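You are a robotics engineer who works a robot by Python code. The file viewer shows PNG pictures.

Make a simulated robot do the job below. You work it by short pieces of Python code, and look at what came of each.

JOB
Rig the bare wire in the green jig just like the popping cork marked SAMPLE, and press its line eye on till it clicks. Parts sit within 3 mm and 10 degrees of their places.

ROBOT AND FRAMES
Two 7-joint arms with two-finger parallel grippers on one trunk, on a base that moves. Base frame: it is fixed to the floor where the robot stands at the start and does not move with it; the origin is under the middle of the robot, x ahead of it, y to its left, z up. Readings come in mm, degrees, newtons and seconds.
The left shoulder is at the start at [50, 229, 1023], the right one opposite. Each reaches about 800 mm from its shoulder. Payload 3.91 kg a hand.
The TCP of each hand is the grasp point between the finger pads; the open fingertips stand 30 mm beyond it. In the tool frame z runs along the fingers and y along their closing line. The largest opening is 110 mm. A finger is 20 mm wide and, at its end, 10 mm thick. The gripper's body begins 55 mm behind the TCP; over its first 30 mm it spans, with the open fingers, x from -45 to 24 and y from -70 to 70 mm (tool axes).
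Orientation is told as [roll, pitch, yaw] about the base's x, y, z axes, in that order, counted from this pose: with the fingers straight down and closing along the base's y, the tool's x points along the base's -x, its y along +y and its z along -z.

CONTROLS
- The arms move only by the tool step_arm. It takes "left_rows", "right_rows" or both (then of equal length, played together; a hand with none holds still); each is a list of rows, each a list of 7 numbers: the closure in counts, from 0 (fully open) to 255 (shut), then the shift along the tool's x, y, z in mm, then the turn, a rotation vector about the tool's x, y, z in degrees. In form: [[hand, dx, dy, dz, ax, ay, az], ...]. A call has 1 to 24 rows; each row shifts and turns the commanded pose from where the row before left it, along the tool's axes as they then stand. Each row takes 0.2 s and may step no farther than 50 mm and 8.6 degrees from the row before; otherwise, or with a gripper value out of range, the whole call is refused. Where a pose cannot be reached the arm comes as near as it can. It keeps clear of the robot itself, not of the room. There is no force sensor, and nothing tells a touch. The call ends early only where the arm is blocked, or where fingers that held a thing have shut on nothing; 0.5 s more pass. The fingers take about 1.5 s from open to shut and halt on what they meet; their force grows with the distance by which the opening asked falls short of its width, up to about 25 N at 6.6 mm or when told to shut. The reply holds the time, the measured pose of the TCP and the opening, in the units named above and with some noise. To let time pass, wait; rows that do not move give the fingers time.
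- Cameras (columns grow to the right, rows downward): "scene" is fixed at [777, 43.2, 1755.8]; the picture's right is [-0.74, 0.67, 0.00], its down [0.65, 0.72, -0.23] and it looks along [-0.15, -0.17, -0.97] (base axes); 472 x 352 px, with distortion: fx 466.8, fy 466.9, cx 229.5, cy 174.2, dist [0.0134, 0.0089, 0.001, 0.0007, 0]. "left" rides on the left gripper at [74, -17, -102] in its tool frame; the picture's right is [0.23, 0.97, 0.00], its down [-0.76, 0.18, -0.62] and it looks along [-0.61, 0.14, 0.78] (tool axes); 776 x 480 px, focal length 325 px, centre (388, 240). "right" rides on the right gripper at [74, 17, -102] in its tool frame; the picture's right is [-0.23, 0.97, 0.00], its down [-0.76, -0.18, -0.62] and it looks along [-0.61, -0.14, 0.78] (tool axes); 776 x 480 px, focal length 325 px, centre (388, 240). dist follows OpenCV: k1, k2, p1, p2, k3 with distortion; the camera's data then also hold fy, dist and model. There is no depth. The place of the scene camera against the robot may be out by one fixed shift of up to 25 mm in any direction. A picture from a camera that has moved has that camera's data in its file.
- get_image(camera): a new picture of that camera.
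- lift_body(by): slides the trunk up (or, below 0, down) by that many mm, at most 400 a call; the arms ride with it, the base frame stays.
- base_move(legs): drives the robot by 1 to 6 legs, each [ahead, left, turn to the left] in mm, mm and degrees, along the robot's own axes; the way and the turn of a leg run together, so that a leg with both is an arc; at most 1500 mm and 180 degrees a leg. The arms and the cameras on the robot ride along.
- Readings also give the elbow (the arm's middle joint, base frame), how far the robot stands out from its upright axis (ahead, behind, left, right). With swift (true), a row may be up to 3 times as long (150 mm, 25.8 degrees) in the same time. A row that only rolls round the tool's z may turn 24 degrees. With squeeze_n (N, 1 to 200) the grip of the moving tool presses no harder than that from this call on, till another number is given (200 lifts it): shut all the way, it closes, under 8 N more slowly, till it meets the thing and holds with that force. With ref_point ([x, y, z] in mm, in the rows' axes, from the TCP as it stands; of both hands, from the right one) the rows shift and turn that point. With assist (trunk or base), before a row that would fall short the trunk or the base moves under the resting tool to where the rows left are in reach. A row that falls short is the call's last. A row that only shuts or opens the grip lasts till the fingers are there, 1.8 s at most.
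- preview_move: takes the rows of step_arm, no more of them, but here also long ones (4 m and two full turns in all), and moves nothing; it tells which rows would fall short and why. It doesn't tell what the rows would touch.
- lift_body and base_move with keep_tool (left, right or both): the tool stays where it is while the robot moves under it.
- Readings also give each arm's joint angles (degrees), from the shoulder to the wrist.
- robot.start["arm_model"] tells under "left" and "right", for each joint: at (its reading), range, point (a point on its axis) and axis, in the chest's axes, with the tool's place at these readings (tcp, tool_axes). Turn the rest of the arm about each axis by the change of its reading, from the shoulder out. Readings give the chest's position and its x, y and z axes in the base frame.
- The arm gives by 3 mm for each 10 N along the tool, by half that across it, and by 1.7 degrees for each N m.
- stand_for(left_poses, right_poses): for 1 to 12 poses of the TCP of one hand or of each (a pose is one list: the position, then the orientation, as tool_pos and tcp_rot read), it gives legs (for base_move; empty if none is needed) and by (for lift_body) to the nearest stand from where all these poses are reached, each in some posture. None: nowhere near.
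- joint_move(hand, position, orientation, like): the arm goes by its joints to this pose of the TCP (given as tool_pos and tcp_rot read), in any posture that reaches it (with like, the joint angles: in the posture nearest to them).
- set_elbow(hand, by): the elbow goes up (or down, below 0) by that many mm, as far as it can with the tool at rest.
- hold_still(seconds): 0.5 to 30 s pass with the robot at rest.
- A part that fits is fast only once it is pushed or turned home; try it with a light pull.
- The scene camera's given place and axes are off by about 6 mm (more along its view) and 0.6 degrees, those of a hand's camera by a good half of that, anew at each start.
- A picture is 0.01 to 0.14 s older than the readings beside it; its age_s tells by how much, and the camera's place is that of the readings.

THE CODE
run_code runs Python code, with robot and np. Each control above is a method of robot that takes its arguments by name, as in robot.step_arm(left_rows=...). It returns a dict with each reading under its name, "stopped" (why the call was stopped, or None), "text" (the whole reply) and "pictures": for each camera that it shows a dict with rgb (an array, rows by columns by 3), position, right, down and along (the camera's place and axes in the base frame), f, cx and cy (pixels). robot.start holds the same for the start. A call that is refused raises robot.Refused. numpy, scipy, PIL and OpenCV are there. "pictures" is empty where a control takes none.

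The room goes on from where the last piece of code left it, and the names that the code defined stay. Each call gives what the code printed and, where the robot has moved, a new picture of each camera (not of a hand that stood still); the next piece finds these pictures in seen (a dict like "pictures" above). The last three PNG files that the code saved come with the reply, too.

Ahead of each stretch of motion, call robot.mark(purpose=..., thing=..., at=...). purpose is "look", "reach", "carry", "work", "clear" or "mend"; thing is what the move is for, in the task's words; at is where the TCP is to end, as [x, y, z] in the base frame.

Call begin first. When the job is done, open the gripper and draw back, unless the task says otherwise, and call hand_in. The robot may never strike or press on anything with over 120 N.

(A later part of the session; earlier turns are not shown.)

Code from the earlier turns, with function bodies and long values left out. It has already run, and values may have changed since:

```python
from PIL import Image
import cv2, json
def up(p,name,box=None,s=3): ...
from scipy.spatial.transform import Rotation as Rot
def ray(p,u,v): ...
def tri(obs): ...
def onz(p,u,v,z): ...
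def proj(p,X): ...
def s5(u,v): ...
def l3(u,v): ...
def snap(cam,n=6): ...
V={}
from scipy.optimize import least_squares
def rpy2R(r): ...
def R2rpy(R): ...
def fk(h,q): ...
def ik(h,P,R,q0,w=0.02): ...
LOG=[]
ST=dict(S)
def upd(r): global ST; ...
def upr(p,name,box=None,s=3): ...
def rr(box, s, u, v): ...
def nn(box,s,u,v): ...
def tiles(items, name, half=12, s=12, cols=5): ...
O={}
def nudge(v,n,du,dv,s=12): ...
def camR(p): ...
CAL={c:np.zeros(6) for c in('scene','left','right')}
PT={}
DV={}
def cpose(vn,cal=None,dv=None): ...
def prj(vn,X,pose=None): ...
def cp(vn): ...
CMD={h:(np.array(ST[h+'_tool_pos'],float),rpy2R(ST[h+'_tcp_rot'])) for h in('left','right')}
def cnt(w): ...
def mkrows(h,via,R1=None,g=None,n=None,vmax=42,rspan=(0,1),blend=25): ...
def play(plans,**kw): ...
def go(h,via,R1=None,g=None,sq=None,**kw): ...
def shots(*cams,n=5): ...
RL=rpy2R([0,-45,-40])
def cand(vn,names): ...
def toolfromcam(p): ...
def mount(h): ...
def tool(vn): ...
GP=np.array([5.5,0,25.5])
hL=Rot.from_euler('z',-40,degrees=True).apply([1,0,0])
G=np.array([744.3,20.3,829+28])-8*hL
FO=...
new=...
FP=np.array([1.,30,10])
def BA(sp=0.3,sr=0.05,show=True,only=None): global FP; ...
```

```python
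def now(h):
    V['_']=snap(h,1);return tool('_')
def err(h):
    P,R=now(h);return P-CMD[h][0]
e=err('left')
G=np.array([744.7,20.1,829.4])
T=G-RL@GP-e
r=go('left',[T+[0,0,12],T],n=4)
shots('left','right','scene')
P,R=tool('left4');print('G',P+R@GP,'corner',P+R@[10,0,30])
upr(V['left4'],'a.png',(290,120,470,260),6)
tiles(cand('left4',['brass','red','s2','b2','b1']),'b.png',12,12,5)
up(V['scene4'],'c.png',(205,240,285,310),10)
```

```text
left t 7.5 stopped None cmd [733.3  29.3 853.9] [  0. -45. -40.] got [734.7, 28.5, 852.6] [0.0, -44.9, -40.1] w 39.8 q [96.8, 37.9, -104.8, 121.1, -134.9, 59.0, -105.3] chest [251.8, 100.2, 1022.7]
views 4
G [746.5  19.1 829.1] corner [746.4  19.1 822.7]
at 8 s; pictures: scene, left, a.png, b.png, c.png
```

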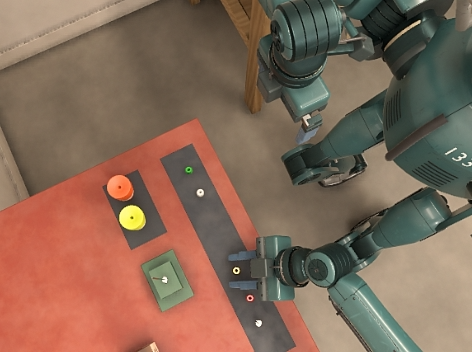

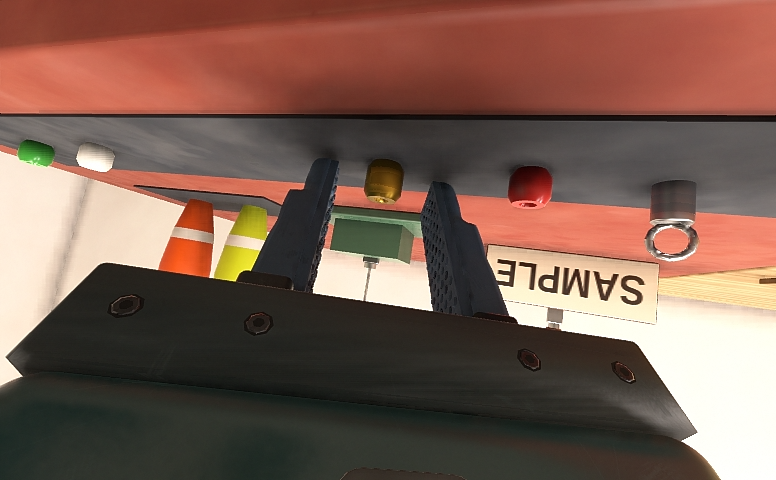

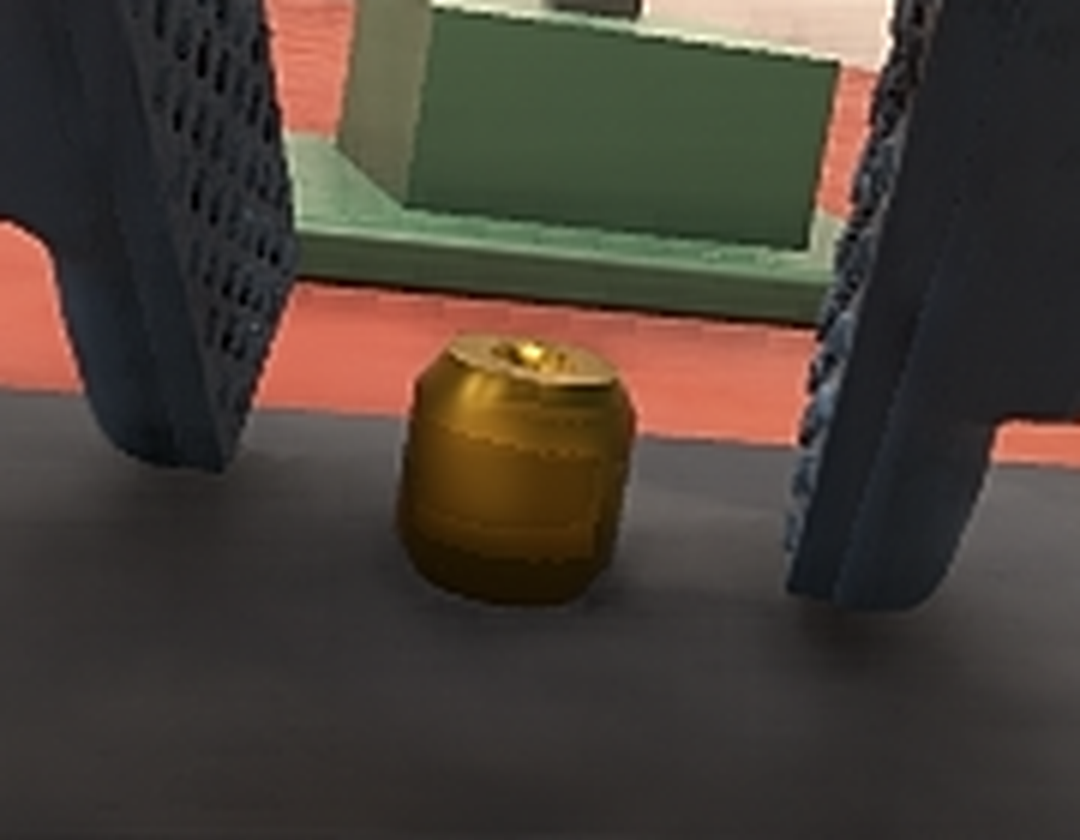

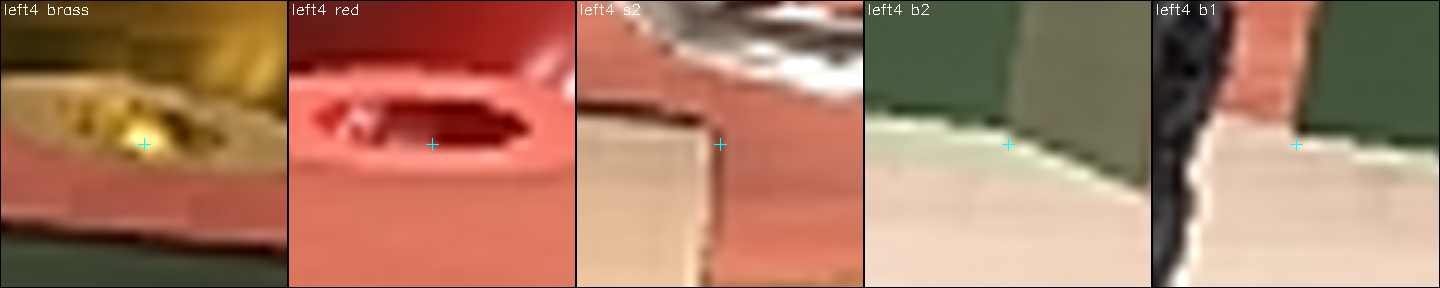

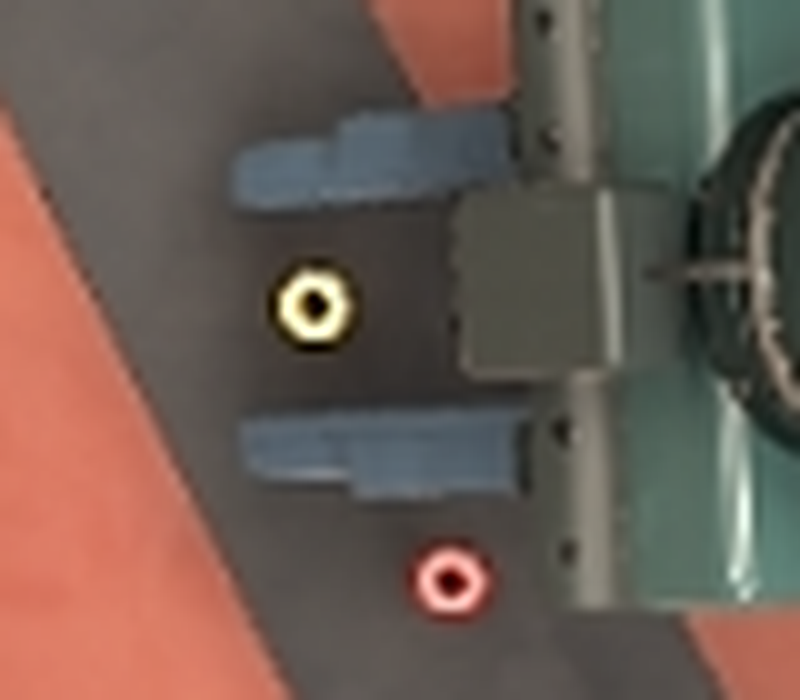

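```python
for n,du,dv in [('brass',-4,-19),('red',-11,-21),('s2',-10,-17),('b2',0,-11),('b1',-3,-12)]:nudge('left4',n,du,dv)
def grip(h,g,sq=None):
    return play({h:([[g,0,0,0,0,0,0]],CMD[h],g)},**({'squeeze_n':sq} if sq else {}))
r=grip('left',255,15)
shots('left','scene')
BA(sp=.5,sr=.06,only=['tip','wb','brass','red'])
for v in('left4','left5'):
    P,R=tool(v);print(v,P,'brass top in tool',R.T@(PT['brass']-P))
upr(V['left5'],'a.png',(290,120,470,260),6)
up(V['scene5'],'c.png',(205,240,285,310),10)
```

```text
left t 9.1 stopped None cmd [733.3  29.3 853.9] [  0. -45. -40.] got [734.6, 28.5, 852.4] [0.0, -44.9, -40.1] w 15.2 q [96.8, 37.9, -104.8, 121.1, -135.0, 59.0, -105.3] chest [251.8, 100.2, 1022.7]
views 5
cost 67.4 dof 142 FP [1.06, 29.78, 9.73]
scene [-3.46, -5.89, -1.19, 0.46, -0.11, 0.01] [3.58, 2.49, 1.51, 0.15, 0.22, 0.12]
left [2.85, -0.22, 2.96, -0.09, -0.18, 0.17] [0.26, 0.42, 0.66, 0.09, 0.09, 0.06]
right [-3.52, -2.18, -2.03, -0.02, -0.19, 0.12] [0.34, 0.49, 0.66, 0.11, 0.1, 0.08]
left0 [-0.15, -0.07, -0.22, 0.01, -0.04, 0.0] max m3 0.34
left1 [-0.23, 0.11, -0.1, -0.03, -0.0, 0.02] max b3 0.52
left2 [-0.15, -0.39, -0.0, 0.03, -0.01, -0.06] max b3 0.33
left3 [0.33, -0.21, 0.22, 0.01, 0.02, 0.03] max f1 0.38
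left4 [0.17, 0.33, -0.25, -0.02, 0.01, 0.02] max b2 0.2
right0 [0.02, 0.25, -0.03, -0.04, 0.0, -0.0] max m1 0.15
right1 [0.08, -0.25, 0.01, 0.03, 0.0, -0.0] max f2 0.45
scene0 [0.0] max b4 0.54
brass [745.   20.  836.9] [0.6 0.5 0.5]
red [759.9  75.8 833.9] [0.7 0.5 0.5]
tip [ 855.9  -56.  1008.3] [0.7 0.6 0.6]
wb [857.5 -57.4 861.7] [0.9 0.7 0.6]
left4 [735.7  28.6 851.4] brass top in tool [ 1.3 -0.6 19.2]
left5 [735.6  28.2 850.8] brass top in tool [ 1.  -0.3 18.7]
at 9 s; pictures: scene, left, a.png, c.png
```

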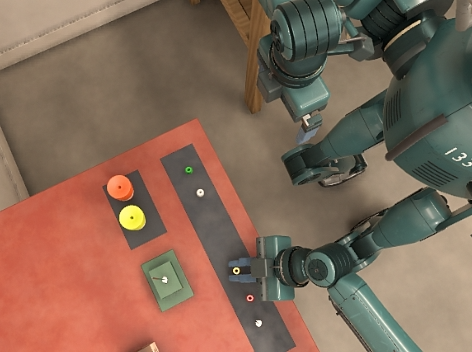

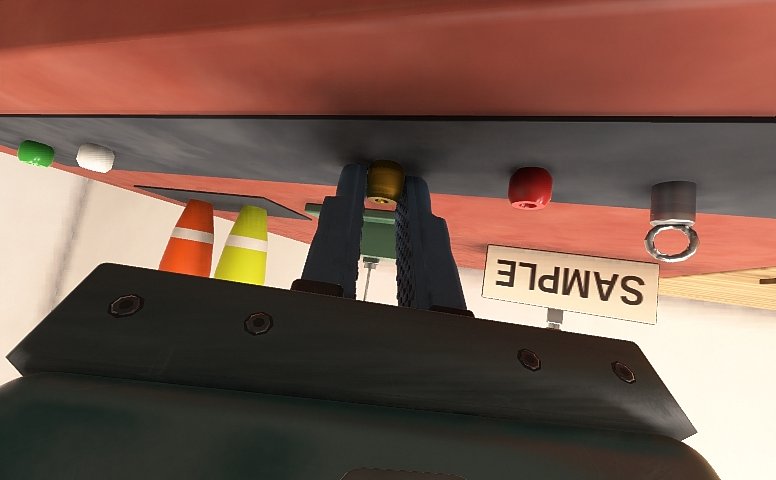

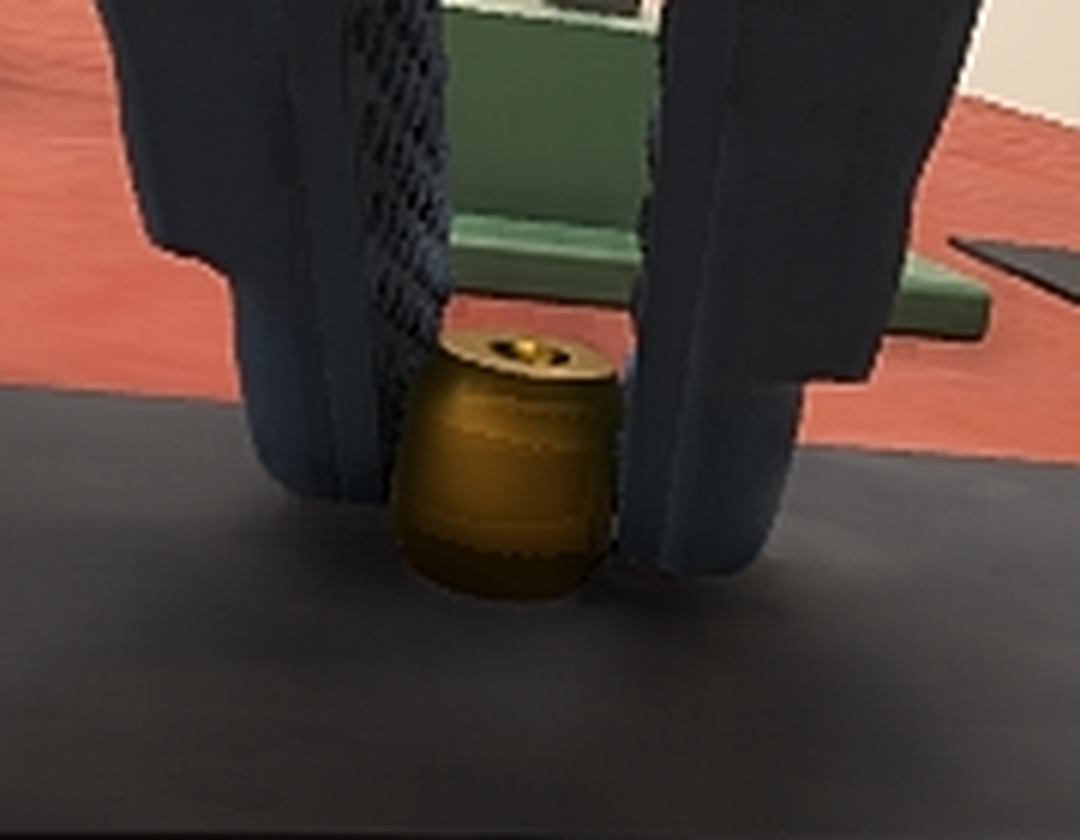

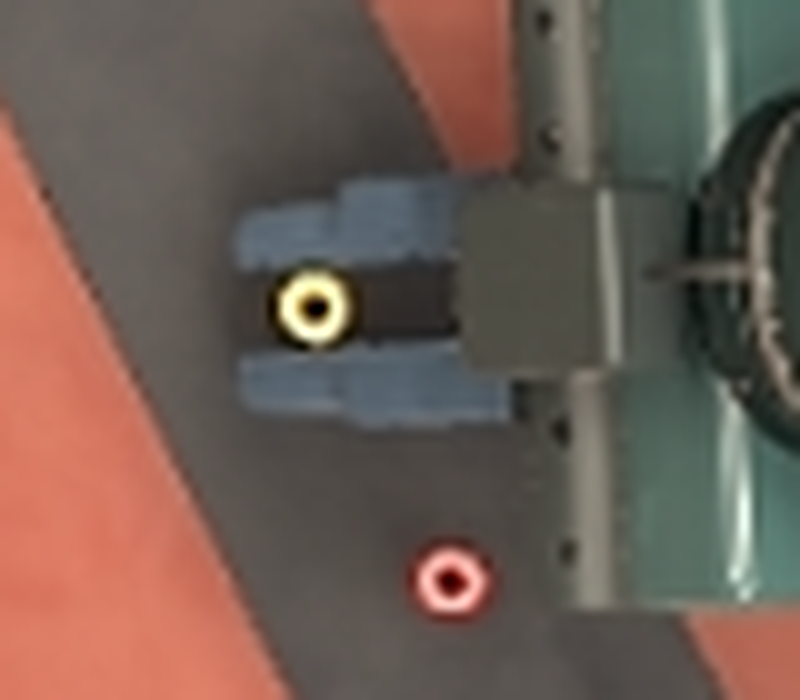

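```python
def ikw(h,P,R,q):
    C=np.array(ST['chest position']);A=np.array(ST['chest axes'])
    return ik(h,A@(P-C),A@R,q)
for yaw in(30,35):
    RRt=rpy2R([0,-45,yaw]);q=np.array(ST['right_joint angles'])
    for X in[(725,-165,1025),(790,-250,930),(807,-240,880),(856,-56,1075),(856,-56,955),(681,-195,828),(856,-56,1020)]:
        q,e=ikw('right',np.array(X)-RRt@GP,RRt,q);print(yaw,X,q,round(e,1),fk('right',q)[2][3])
RRt=rpy2R([0,-45,33])
pl=mkrows('right',[np.array([725,-162,1025])-RRt@GP],RRt,cnt(64))
rows=list(pl[0]);last=np.array([725,-162,1025.])
for X in[(790,-250,930),(807,-240,880),(807,-240,1000),(856,-56,1075),(856,-56,955),(681,-195,828),(856,-56,1020)]:
    rows.append([cnt(64)]+(RRt.T@(np.array(X)-last)).tolist()+[0,0,0]);last=np.array(X)
print(len(rows),robot.preview_move(right_rows=rows))
```

```text
30 (725, -165, 1025) [  99.9   51.1  -73.   104.7  -85.9   67.9 -168.1] 0.0 [ 255.4 -458.3   41.7]
30 (790, -250, 930) [ 102.9   52.9  -97.    95.9  -90.    46.9 -172. ] 28.7 [ 248.1 -464.5   42.9]
30 (807, -240, 880) [ 104.    48.9 -108.    93.2  -90.    36.5 -172. ] 25.7 [ 263.1 -450.3   46.6]
30 (856, -56, 1075) [ 106.1   17.7  -76.    67.4  -88.5   68.4 -172. ] 0.7 [ 338.  -305.    88.2]
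30 (856, -56, 955) [  95.    23.   -81.3   79.2  -97.1   57.3 -166.6] 0.0 [ 341.7 -332.1   28.6]
30 (681, -195, 828) [  81.7   66.3  -87.9  119.3 -103.8   42.4 -168.4] 0.0 [ 191.6 -504.8  -19.9]
30 (856, -56, 1020) [ 102.4   21.   -80.7   74.   -90.2   61.9 -169.3] 0.0 [ 339.  -321.5   66.9]
35 (725, -165, 1025) [  87.8   47.6  -56.9  103.6  -89.9   76.3 -172. ] 6.1 [ 271.9 -446.5    2.5]
35 (790, -250, 930) [ 105.8   53.  -101.2   97.1  -90.    44.1 -172. ] 42.5 [ 245.9 -464.6   51.3]
35 (807, -240, 880) [ 107.5   48.4 -113.4   94.4  -90.    32.7 -172. ] 38.9 [ 261.9 -448.6   58.3]
35 (856, -56, 1075) [ 104.5   18.7  -74.    69.7  -89.9   68.1 -172. ] 14.1 [ 338.9 -310.4   80.4]
35 (856, -56, 955) [  98.1   23.8  -86.4   78.4  -90.1   53.3 -172. ] 4.9 [ 338.7 -335.7   42.5]
35 (681, -195, 828) [ 123.    57.6 -138.2  118.1  -90.3   20.3 -172. ] 4.9 [ 206.8 -483.7   84.1]
35 (856, -56, 1020) [ 101.3   21.5  -79.3   74.6  -89.8   61.7 -172. ] 9.1 [ 339.2 -324.6   61.3]
20 {'stopped': None, 'text': 'right hand would fall short: row 14, 15, 16, 17, 18 (row 14: joint 7 at its end (1 is at the shoulder); short by 135.0 mm and 0.0 degrees; another posture of the arm reaches the last pose; with assist the robot looks for a place from which the rows are in reach)', 'right hand would fall short': 'row 14, 15, 16, 17, 18 (row 14: joint 7 at its end (1 is at the shoulder); short by 135.0 mm and 0.0 degrees; another posture of the arm reaches the last pose; with assist the robot looks for a place from which the rows are in reach)', 'pictures': {}}
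at 9 s; pictures: scene
```

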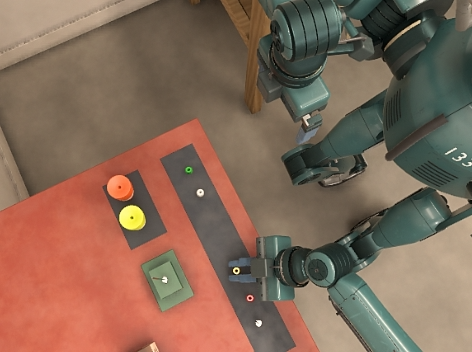

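```python
for yaw in(15,18,21,24,27):
    RRt=rpy2R([0,-45,yaw]);last=np.array([730,-172,1022.])
    rows=list(mkrows('right',[last-RRt@GP],RRt,0)[0]);n0=len(rows)
    for X in[(770,-252,900),(807,-240,872),(807,-240,1000),(856,-56,1075),(856,-56,945),(681,-195,828),(856,-56,1020)]:
        rows.append([0]+(RRt.T@(np.array(X)-last)).tolist()+[0,0,0]);last=np.array(X)
    print(yaw,n0,robot.preview_move(right_rows=rows)['text'][:130])
def rect(vn,C,name=None,w=35,z0=-45,z1=45,s=10,up_=(0,0,1)):
    # picture on the upright plane through C that faces the camera
    o,R=cpose(vn);C=np.array(C,float);u=np.array(up_,float);a=np.cross(C-o,u);a/=np.linalg.norm(a)
    xs=np.arange(-w,w,1/s);zs=np.arange(z1,z0,-1/s)
    X=C+xs[None,:,None]*a+zs[:,None,None]*u;uv=prj(vn,X).astype(np.float32)
    t=cv2.remap(np.array(V[vn]['rgb'],np.float32),uv[...,0],uv[...,1],cv2.INTER_CUBIC).clip(0,255).astype(np.uint8)
    for x in range(-int(w//5*5),int(w),5):
        for z in range(int(np.ceil(z0/5)*5),int(z1)+1,5):
            cv2.circle(t,(int((x+w)*s),int((z1-z)*s)),2 if x==0 or z==0 else 1,(0,255,255) if x==0 or z==0 else (0,120,255),-1)
    cv2.putText(t,vn,(3,14),0,.5,(255,0,255),1)
    if name:Image.fromarray(t).save(name)
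    return t
C=[807.3,-240.4,860.6]
Image.fromarray(np.hstack([rect('left2',C),rect('left4',C)])).save('a.png')
```

```text
15 11 every row is in reach
18 11 every row is in reach
21 11 right hand would fall short: row 14 (row 14: joint 7 at its end (1 is at the shoulder); short by 81.0 mm and 0.0 degrees; another 
24 12 right hand would fall short: row 13, 14, 15, 16 (row 13: joint 7 at its end (1 is at the shoulder); short by 34.0 mm and 0.0 degre
27 12 right hand would fall short: row 13, 14, 15, 16 (row 13: joint 7 at its end (1 is at the shoulder); short by 81.0 mm and 0.0 degre
at 9 s; pictures: scene, a.png
```

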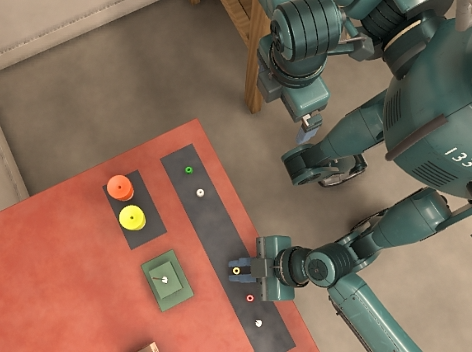

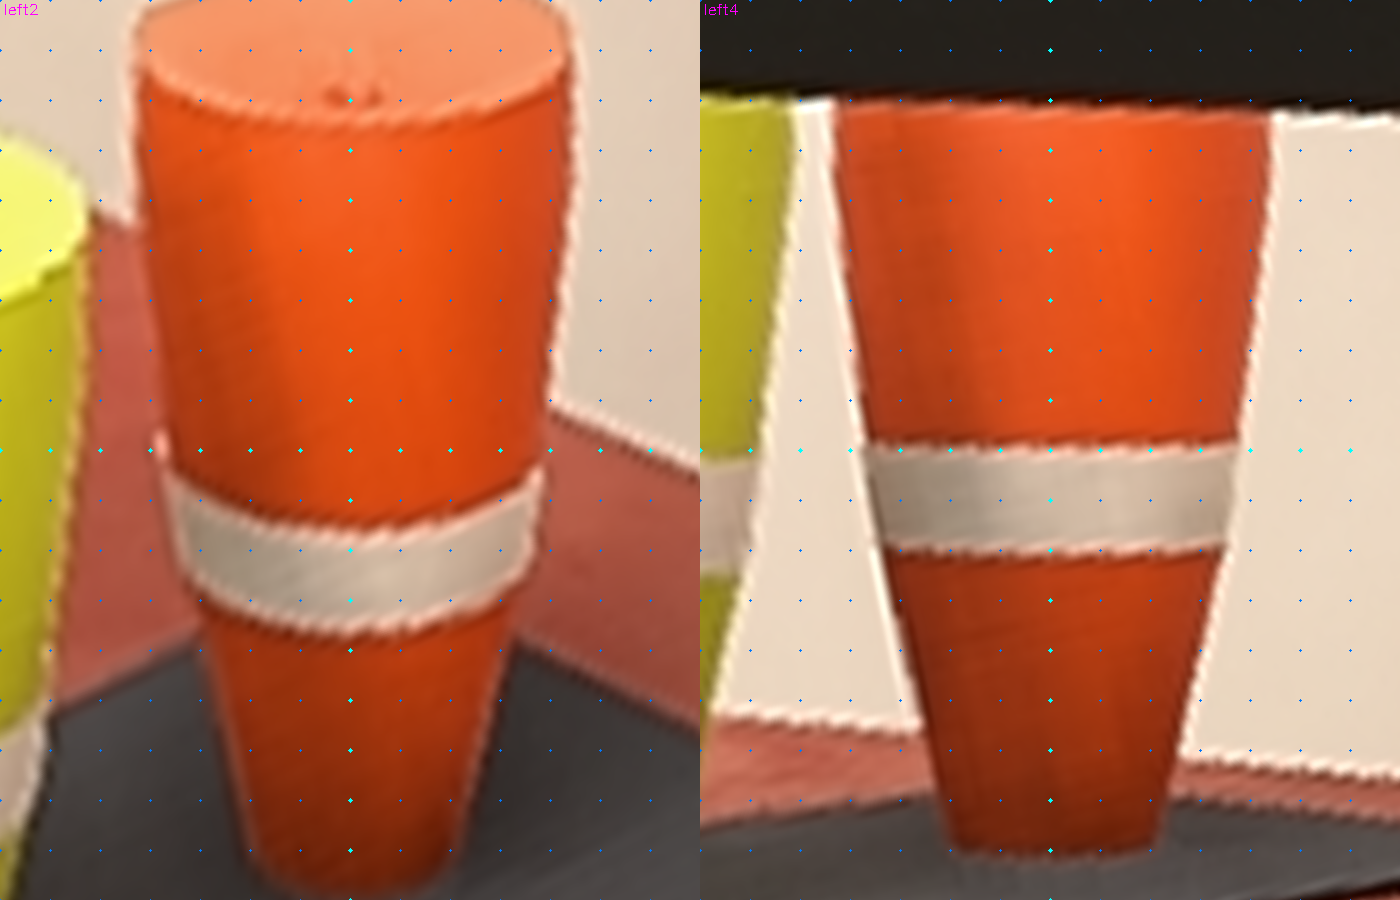

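```python
B=np.array([12.4,-.1,30.3]);W=np.array([855.9,-56,1008.5]);e=np.array([1.5,-.7,-2.0])
T=W+[0,0,7]-RL@B-e
robot.mark(purpose='carry',thing='brass weight',at=(np.array([856,-56,863])-RL@B).tolist())
P=CMD['left'][0]
r=go('left',[P+[0,0,50],T-40*hL+[0,0,14],T+[0,0,14],T],blend=[40,35,10],n=13)
RRt=rpy2R([0,-45,17]);hR=Rot.from_euler('z',17,degrees=True).apply([1,0,0]);GF=np.array([0,0,23.])
robot.mark(purpose='reach',thing='orange float',at=(np.array([807.3,-240.4,893])-RRt@GF).tolist())
r=go('right',[np.array([728,-168,1022.])-RRt@GP],RRt)
shots('left','right','scene')
C=W
Image.fromarray(np.hstack([rect('left6',C,w=17,z0=-25,z1=30,s=20),rect('right6',C,w=17,z0=-25,z1=30,s=20)])).save('a.png')
up(V['scene6'],'c.png',(125,240,205,310),10)
```

```text
left t 11.4 stopped stopped in row 10 (left hand): the held thing left the tool; the commanded pose is now the measured one cmd [ 844.8  -47.1 1047.7] [  0. -45. -40.] got [812.5, -20.6, 1050.2] [0.0, -44.9, -40.2] w 0.2 q [113.5, 26.7, -92.2, 91.4, -99.4, 64.1, -134.2] chest [251.8, 100.2, 1022.8]
t: 11.4
left_tool_pos: [812.5, -20.6, 1050.2]
left_tcp_rot: [0.0, -44.9, -40.2]
left_width: 0.2
left_joint angles: [113.5, 26.7, -92.2, 91.4, -99.4, 64.1, -134.2]
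left_elbow: [646.5, 354.2, 1136.6]
right_tool_pos: [534.8, -111.0, 1116.9]
right_tcp_rot: [0.0, 0.0, -15.4]
right_width: 110.1
right_joint angles: [121.5, 34.8, -72.3, 103.6, -53.0, 115.1, -98.2]
right_elbow: [414.5, -349.2, 1167.8]
left joints allow a turn about the tool's z of: [30.0, -340.0]
trunk travel left (down, up): [-243.0, 260.0]
robot x, y, heading: [251.7, 101.4, -15.4]
stands out: [602.0, 295.0, 411.0, 456.0]
chest position: [251.8, 100.2, 1022.8]
chest axes: [[0.9647, -0.2633, 0.0], [0.2633, 0.9647, 0.0], [0.0, 0.0, 1.0]]
stopped in row 10 (left hand): the held thing left the tool; the commanded pose is now the measured one
right t 14.2 stopped None cmd [ 714.5 -172.1 1043.9] [ -0. -45.  17.] got [714.6, -171.6, 1041.5] [0.2, -45.0, 16.9] w 110.1 q [107.1, 50.4, -82.2, 109.1, -94.6, 66.5, -148.7] chest [251.8, 100.2, 1022.9]
views 6
at 14 s; pictures: scene, right, left, a.png, c.png
```

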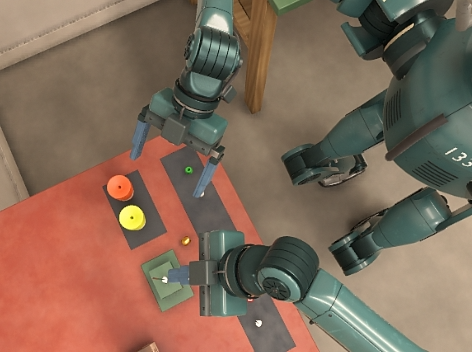

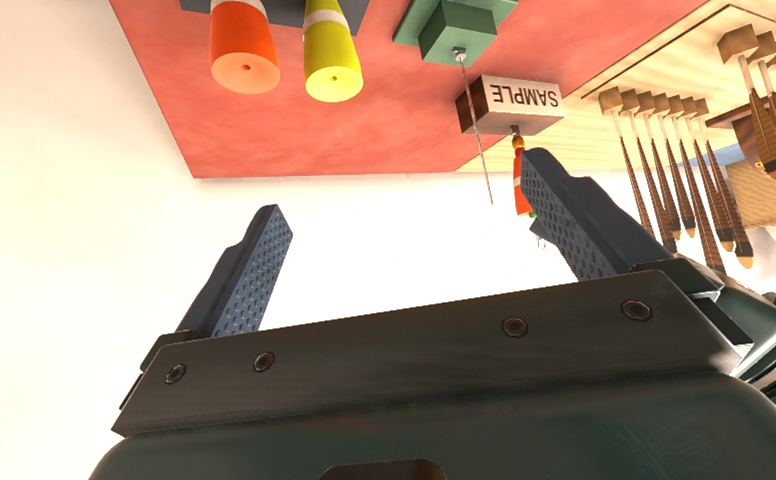

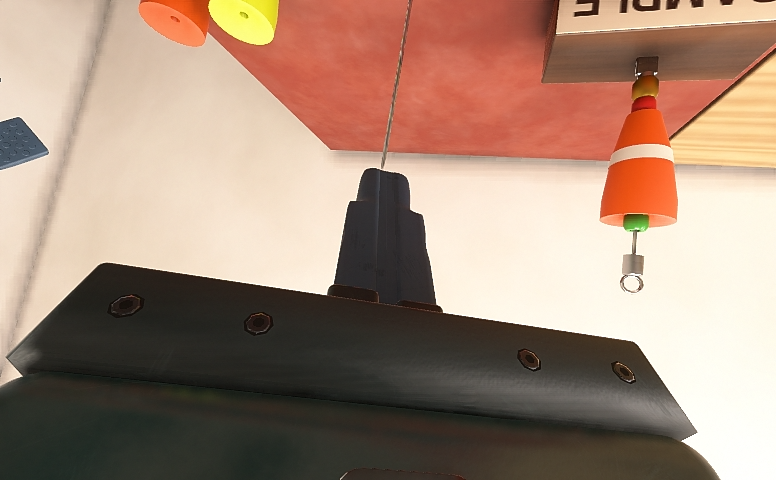

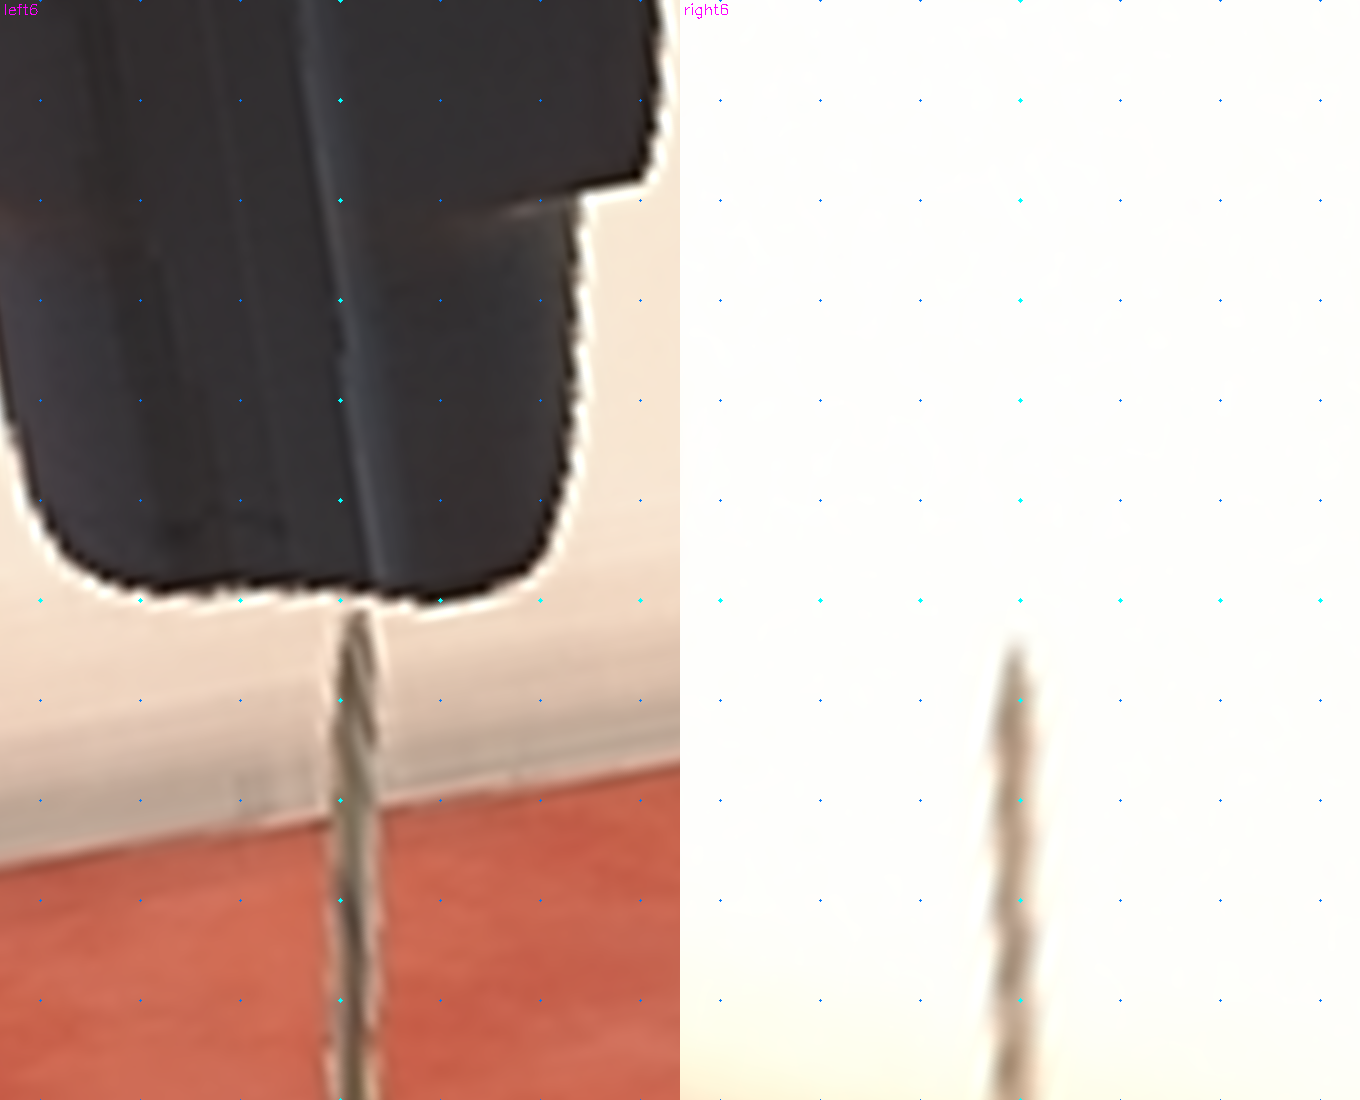

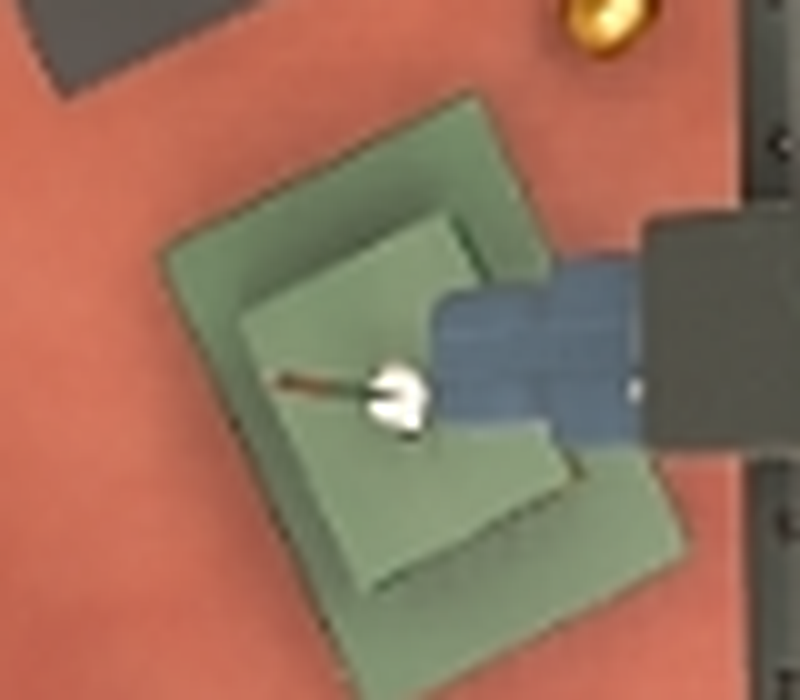

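```python
CMD['left']=(np.array(ST['left_tool_pos'],float),rpy2R(ST['left_tcp_rot']))
print(LOG[-2]['left_tool_pos'],ST['left_tool_pos'],ST['left_tcp_rot'])
V['scene6']=snap('scene',20)
up(V['scene6'],'a.png',(130,180,280,320),7)
up(V['scene6'],'b.png',(174,229,198,253),36)
print(onz(cp('scene6'),185.3,240.3,828))
def topv(vn,C,name=None,w=20,s=20):
    xs=np.arange(w,-w,-1/s);C=np.array(C,float)
    X=C+xs[:,None,None]*np.array([1,0,0])+xs[None,:,None]*np.array([0,1,0]);uv=prj(vn,X).astype(np.float32)
    t=cv2.remap(np.array(V[vn]['rgb'],np.float32),uv[...,0],uv[...,1],cv2.INTER_CUBIC).clip(0,255).astype(np.uint8)
    for x in range(-int(w//5*5),int(w),5):
        for z in range(-int(w//5*5),int(w),5):cv2.circle(t,(int((x+w)*s),int((z+w)*s)),2 if x==0 or z==0 else 1,(0,255,255) if x==0 or z==0 else (0,120,255),-1)
    if name:Image.fromarray(t).save(name)
    return t
topv('scene6',onz(cp('scene6'),185.3,240.3,828),'c.png')
```

```text
[812.5, -20.6, 1050.2] [812.5, -20.6, 1050.2] [-0.1, -45.2, -40.2]
[780.5 -90.3 828. ]
at 14 s; pictures: a.png, b.png, c.png
```

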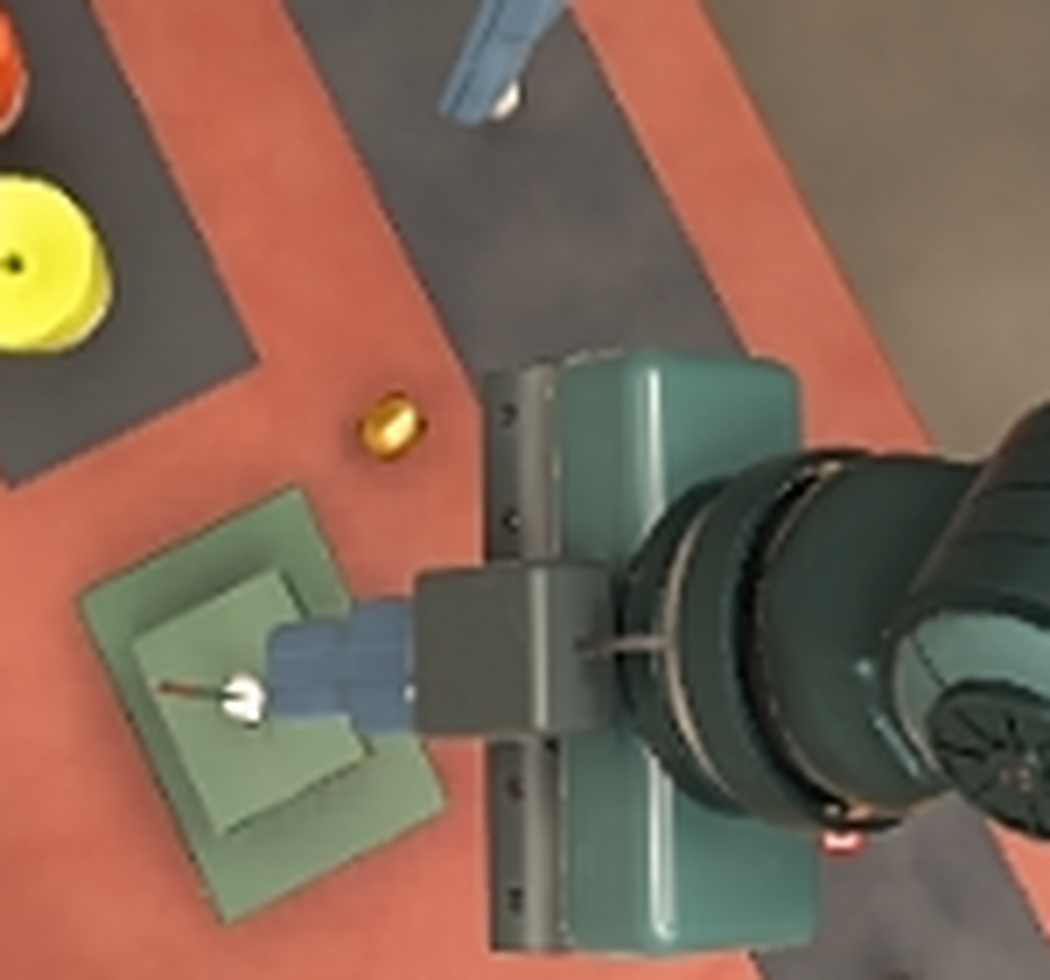

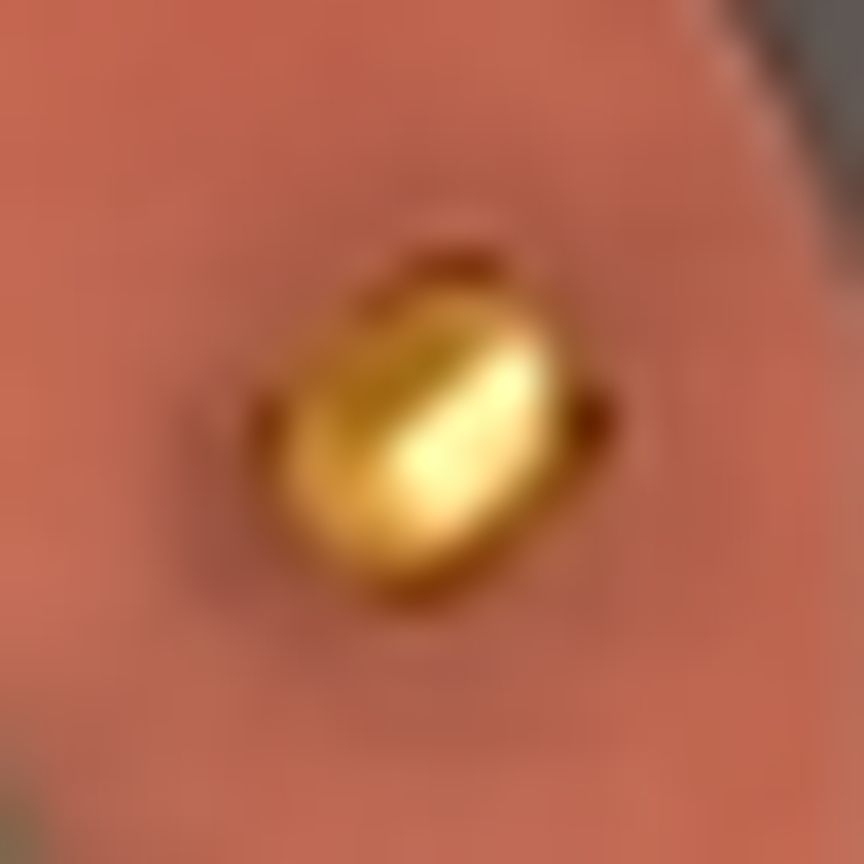

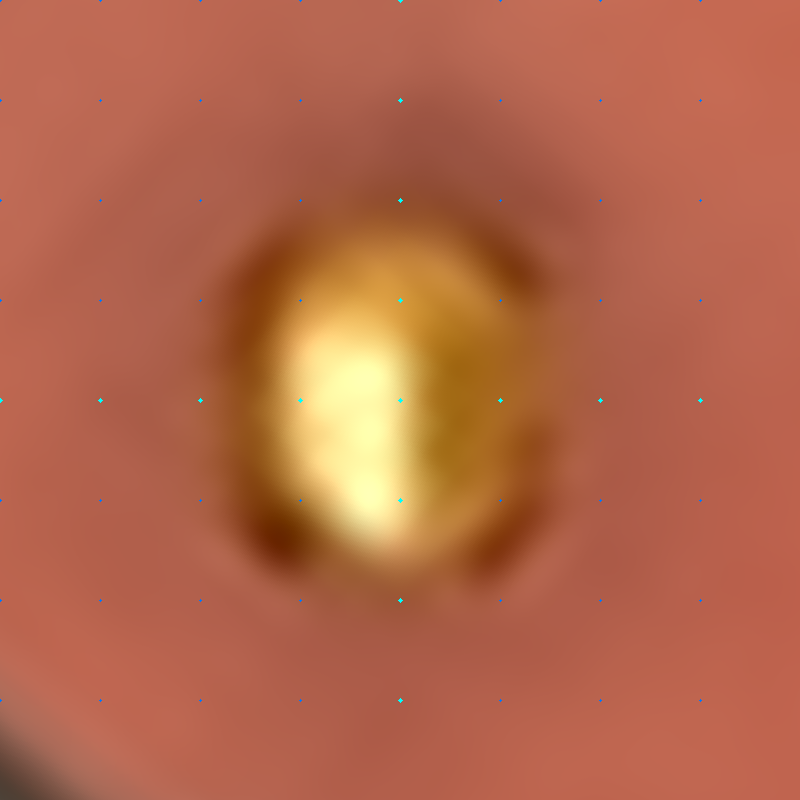

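```python
def prev(h,poses,g=170):
    P,R=CMD[h];rows=[]
    for Pn,Rn in poses:
        rows.append([g]+[float(x) for x in np.r_[R.T@(Pn-P),np.degrees(Rot.from_matrix(R.T@Rn).as_rotvec())]]);P,R=Pn,Rn
    return robot.preview_move(**{h+'_rows':rows})['text'][:200]
GB=np.array([0,0,23.])
def ps(X,p,y,G=GB):
    R=rpy2R([0,p,y]);return np.array(X,float)-R@G,R
for h,yaws in(('right',(-30,-15,0,15,25)),('left',(-50,-30,-15,0,15))):
  for yaw in yaws:
    poses=[ps((770,-90,920),0,0),ps((780,-90,828),0,0),ps((770,-90,920),0,0),ps((790,-80,1000),-45,yaw/2),ps((856,-56,1030),-90,yaw),ps((856,-56,945),-90,yaw)]
    print(h,yaw,prev(h,poses))
    q=np.array(ST[h+'_joint angles'])
    for i,(P,R) in enumerate(poses):
        q,e_=ikw(h,P,R,q)
        if i in(1,4,5):print('   ',q,round(e_,1),fk(h,q)[2][3])
```

```text
right -30 right hand would fall short: row 4, 5, 6 (row 4: the arm would meet the other arm; short by 70.0 mm and 44.0 degrees; another posture of the arm reaches the last pose; with assist the robot looks for 
    [  94.    10.7  -93.7   62.5  -85.1   89.2 -143.7] 0.0 [ 357.6 -267.2   20.4]
    [ 105.5    2.2 -106.7   87.1 -161.9   95.   -75.3] 0.0 [ 350.8 -222.    77.3]
    [ 100.1   -1.2 -116.5   85.3 -164.    95.2  -64.7] 0.0 [ 356.3 -204.5   45.6]
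right -15 every row is in reach
    [  94.    10.7  -93.7   62.5  -85.1   89.2 -143.7] 0.0 [ 357.6 -267.2   20.4]
    [ 111.7   10.4 -113.4   97.7 -164.    79.6  -69. ] 0.0 [ 339.3 -267.1  106.7]
    [ 112.3    1.2 -130.7   95.9 -164.    80.2  -50. ] 0.0 [ 342.  -220.5  105.7]
right 0 right hand would fall short: row 5, 6 (row 5: joint 5 at its end (1 is at the shoulder); short by 9.0 mm and 6.0 degrees; another posture of the arm reaches the last pose; with assist the robot looks 
    [  94.    10.7  -93.7   62.5  -85.1   89.2 -143.7] 0.0 [ 357.6 -267.2   20.4]
    [ 138.    -3.2 -147.   102.8 -164.    55.8  -28.7] 5.1 [ 269.1 -200.7  218.4]
    [ 126.    -6.  -147.   100.5 -164.    65.3  -29.9] 17.4 [ 308.5 -185.8  166.8]
right 15 right hand would fall short: row 5, 6 (row 5: joint 5 at its end (1 is at the shoulder); short by 9.0 mm and 6.0 degrees; another posture of the arm reaches the last pose; with assist the robot looks 
    [  94.    10.7  -93.7   62.5  -85.1   89.2 -143.7] 0.0 [ 357.6 -267.2   20.4]
    [  44.1    1.8  -25.5  102.9 -164.    50.6 -171.2] 1.6 [ 278.8 -230.3 -210.1]
    [  34.7    5.8  -28.7  100.8 -164.    37.9 -172. ] 4.9 [ 240.7 -250.7 -244.3]
right 25 every row is in reach
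    [  94.    10.7  -93.7   62.5  -85.1   89.2 -143.7] 0.0 [ 357.6 -267.2   20.4]
    [  69.5   30.7  -61.8   99.8 -155.6   28.9 -133.4] 0.0 [ 311.5 -372.   -87.8]
    [  54.1   28.   -56.2   98.  -164.    22.9 -138.6] 0.0 [ 284.7 -359.6 -156.1]
left -50 every row is in reach
    [  94.2   -6.1  -95.    45.2  -83.2   89.1 -113.7] 0.0 [355.5 176.4  20.6]
    [  69.4   32.   -62.4  103.  -164.    34.8 -125.2] 0.0 [308.2 378.2 -87.1]
    [  44.    22.   -42.9  101.1 -164.    30.7 -151.2] 0.0 [ 263.7  332.5 -200.4]
left -30 left hand would fall short: row 5, 6 (row 5: joint 5 at its end (1 is at the shoulder); short by 5.0 mm and 3.0 degrees; another posture of the arm reaches the last pose; with assist the robot looks f
    [  94.2   -6.1  -95.    45.2  -83.2   89.1 -113.7] 0.0 [355.5 176.4  20.6]
    [ 138.2   -0.8 -147.   104.3 -164.    56.2  -30.1] 7.9 [268.9 214.  220. ]
    [ 126.3   -3.7 -147.   102.1 -164.    65.7  -30.8] 20.4 [308.8 197.9 169.2]
left -15 every row is in reach
    [  94.2   -6.1  -95.    45.2  -83.2   89.1 -113.7] 0.0 [355.5 176.4  20.6]
    [ 112.9   12.6 -114.9   99.8 -164.    79.4  -67.9] 0.0 [335.6 279.  111.8]
    [ 113.8    2.6 -132.8   97.9 -164.    80.1  -48.1] 0.0 [339.4 228.5 113. ]
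left 0 every row is in reach
    [  94.2   -6.1  -95.    45.2  -83.2   89.1 -113.7] 0.0 [355.5 176.4  20.6]
    [ 115.7    0.7 -118.6   89.7 -150.8   90.9  -64.9] 0.0 [333.8 215.3 125.8]
    [ 106.6   -2.3 -124.4   87.8 -156.6   93.2  -57.3] 0.0 [349.5 200.3  77.6]
left 15 left hand would fall short: row 4, 5, 6 (row 4: the arm would meet the other arm; short by 5.0 mm and 3.0 degrees; another posture of the arm reaches the last pose; with assist the robot looks for a p
    [  94.2   -6.1  -95.    45.2  -83.2   89.1 -113.7] 0.0 [355.5 176.4  20.6]
    [ 116.3  -11.  -123.2   74.6 -137.2   98.1  -64.5] 0.0 [324.8 153.2 123.6]
    [ 106.7  -13.8 -128.5   72.6 -141.    99.2  -57.1] 0.0 [338.5 140.1  73.7]
at 14 s; pictures: scene
```

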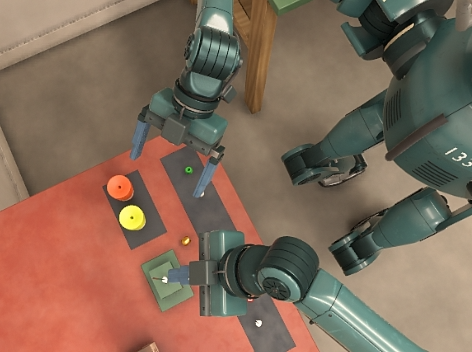

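```python
it=cand('right6',['orange','yellow','b1','b3','b4','s1','s2','s3','s4','tip','wb','f4'])+cand('left6',['orange','yellow','s4','tip'])
tiles(it,'a.png',10,12,6)
for yaw in(28,32,36,40):
    poses=[ps((770,-90,920),0,0),ps((780,-90,828),0,0),ps((770,-90,920),0,0),ps((790,-80,1000),-45,yaw/2),ps((856,-56,1030),-90,yaw),ps((856,-56,950),-90,yaw)]
    print(yaw,prev('right',poses))
    q=np.array(ST['right_joint angles'])
    for i,(P,R) in enumerate(poses):
        q,e_=ikw('right',P,R,q)
        if i in(4,5):print('   ',q,round(e_,1),fk('right',q)[2][3])
```

```text
28 every row is in reach
    [  70.    31.5  -62.1   98.4 -148.5   25.1 -139.4] 0.0 [ 310.3 -376.   -84.6]
    [  57.6   30.   -59.4   96.8 -158.    19.1 -140.5] 0.0 [ 289.3 -369.2 -140. ]
32 every row is in reach
    [  72.5   33.1  -64.9   96.2 -137.4   19.5 -147.6] 0.0 [ 309.8 -383.   -72.9]
    [  60.6   31.8  -62.6   94.6 -145.4   13.7 -149.6] 0.0 [ 292.2 -377.2 -126.1]
36 every row is in reach
    [  78.2   35.1  -72.3   93.7 -122.8   12.3 -156.8] 0.0 [ 310.2 -391.7  -48.4]
    [  66.7   34.1  -70.4   92.  -129.3    6.7 -159.9] 0.0 [ 298.2 -387.1  -99.6]
40 every row is in reach
    [  94.2   36.5  -94.6   90.8 -116.    -2.5 -150.7] 0.0 [ 310.4 -397.6   17.3]
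    [  80.    35.9  -88.8   89.1 -119.2   -5.1 -159. ] 0.0 [ 308.8 -394.8  -45.2]
at 14 s; pictures: scene, a.png
```

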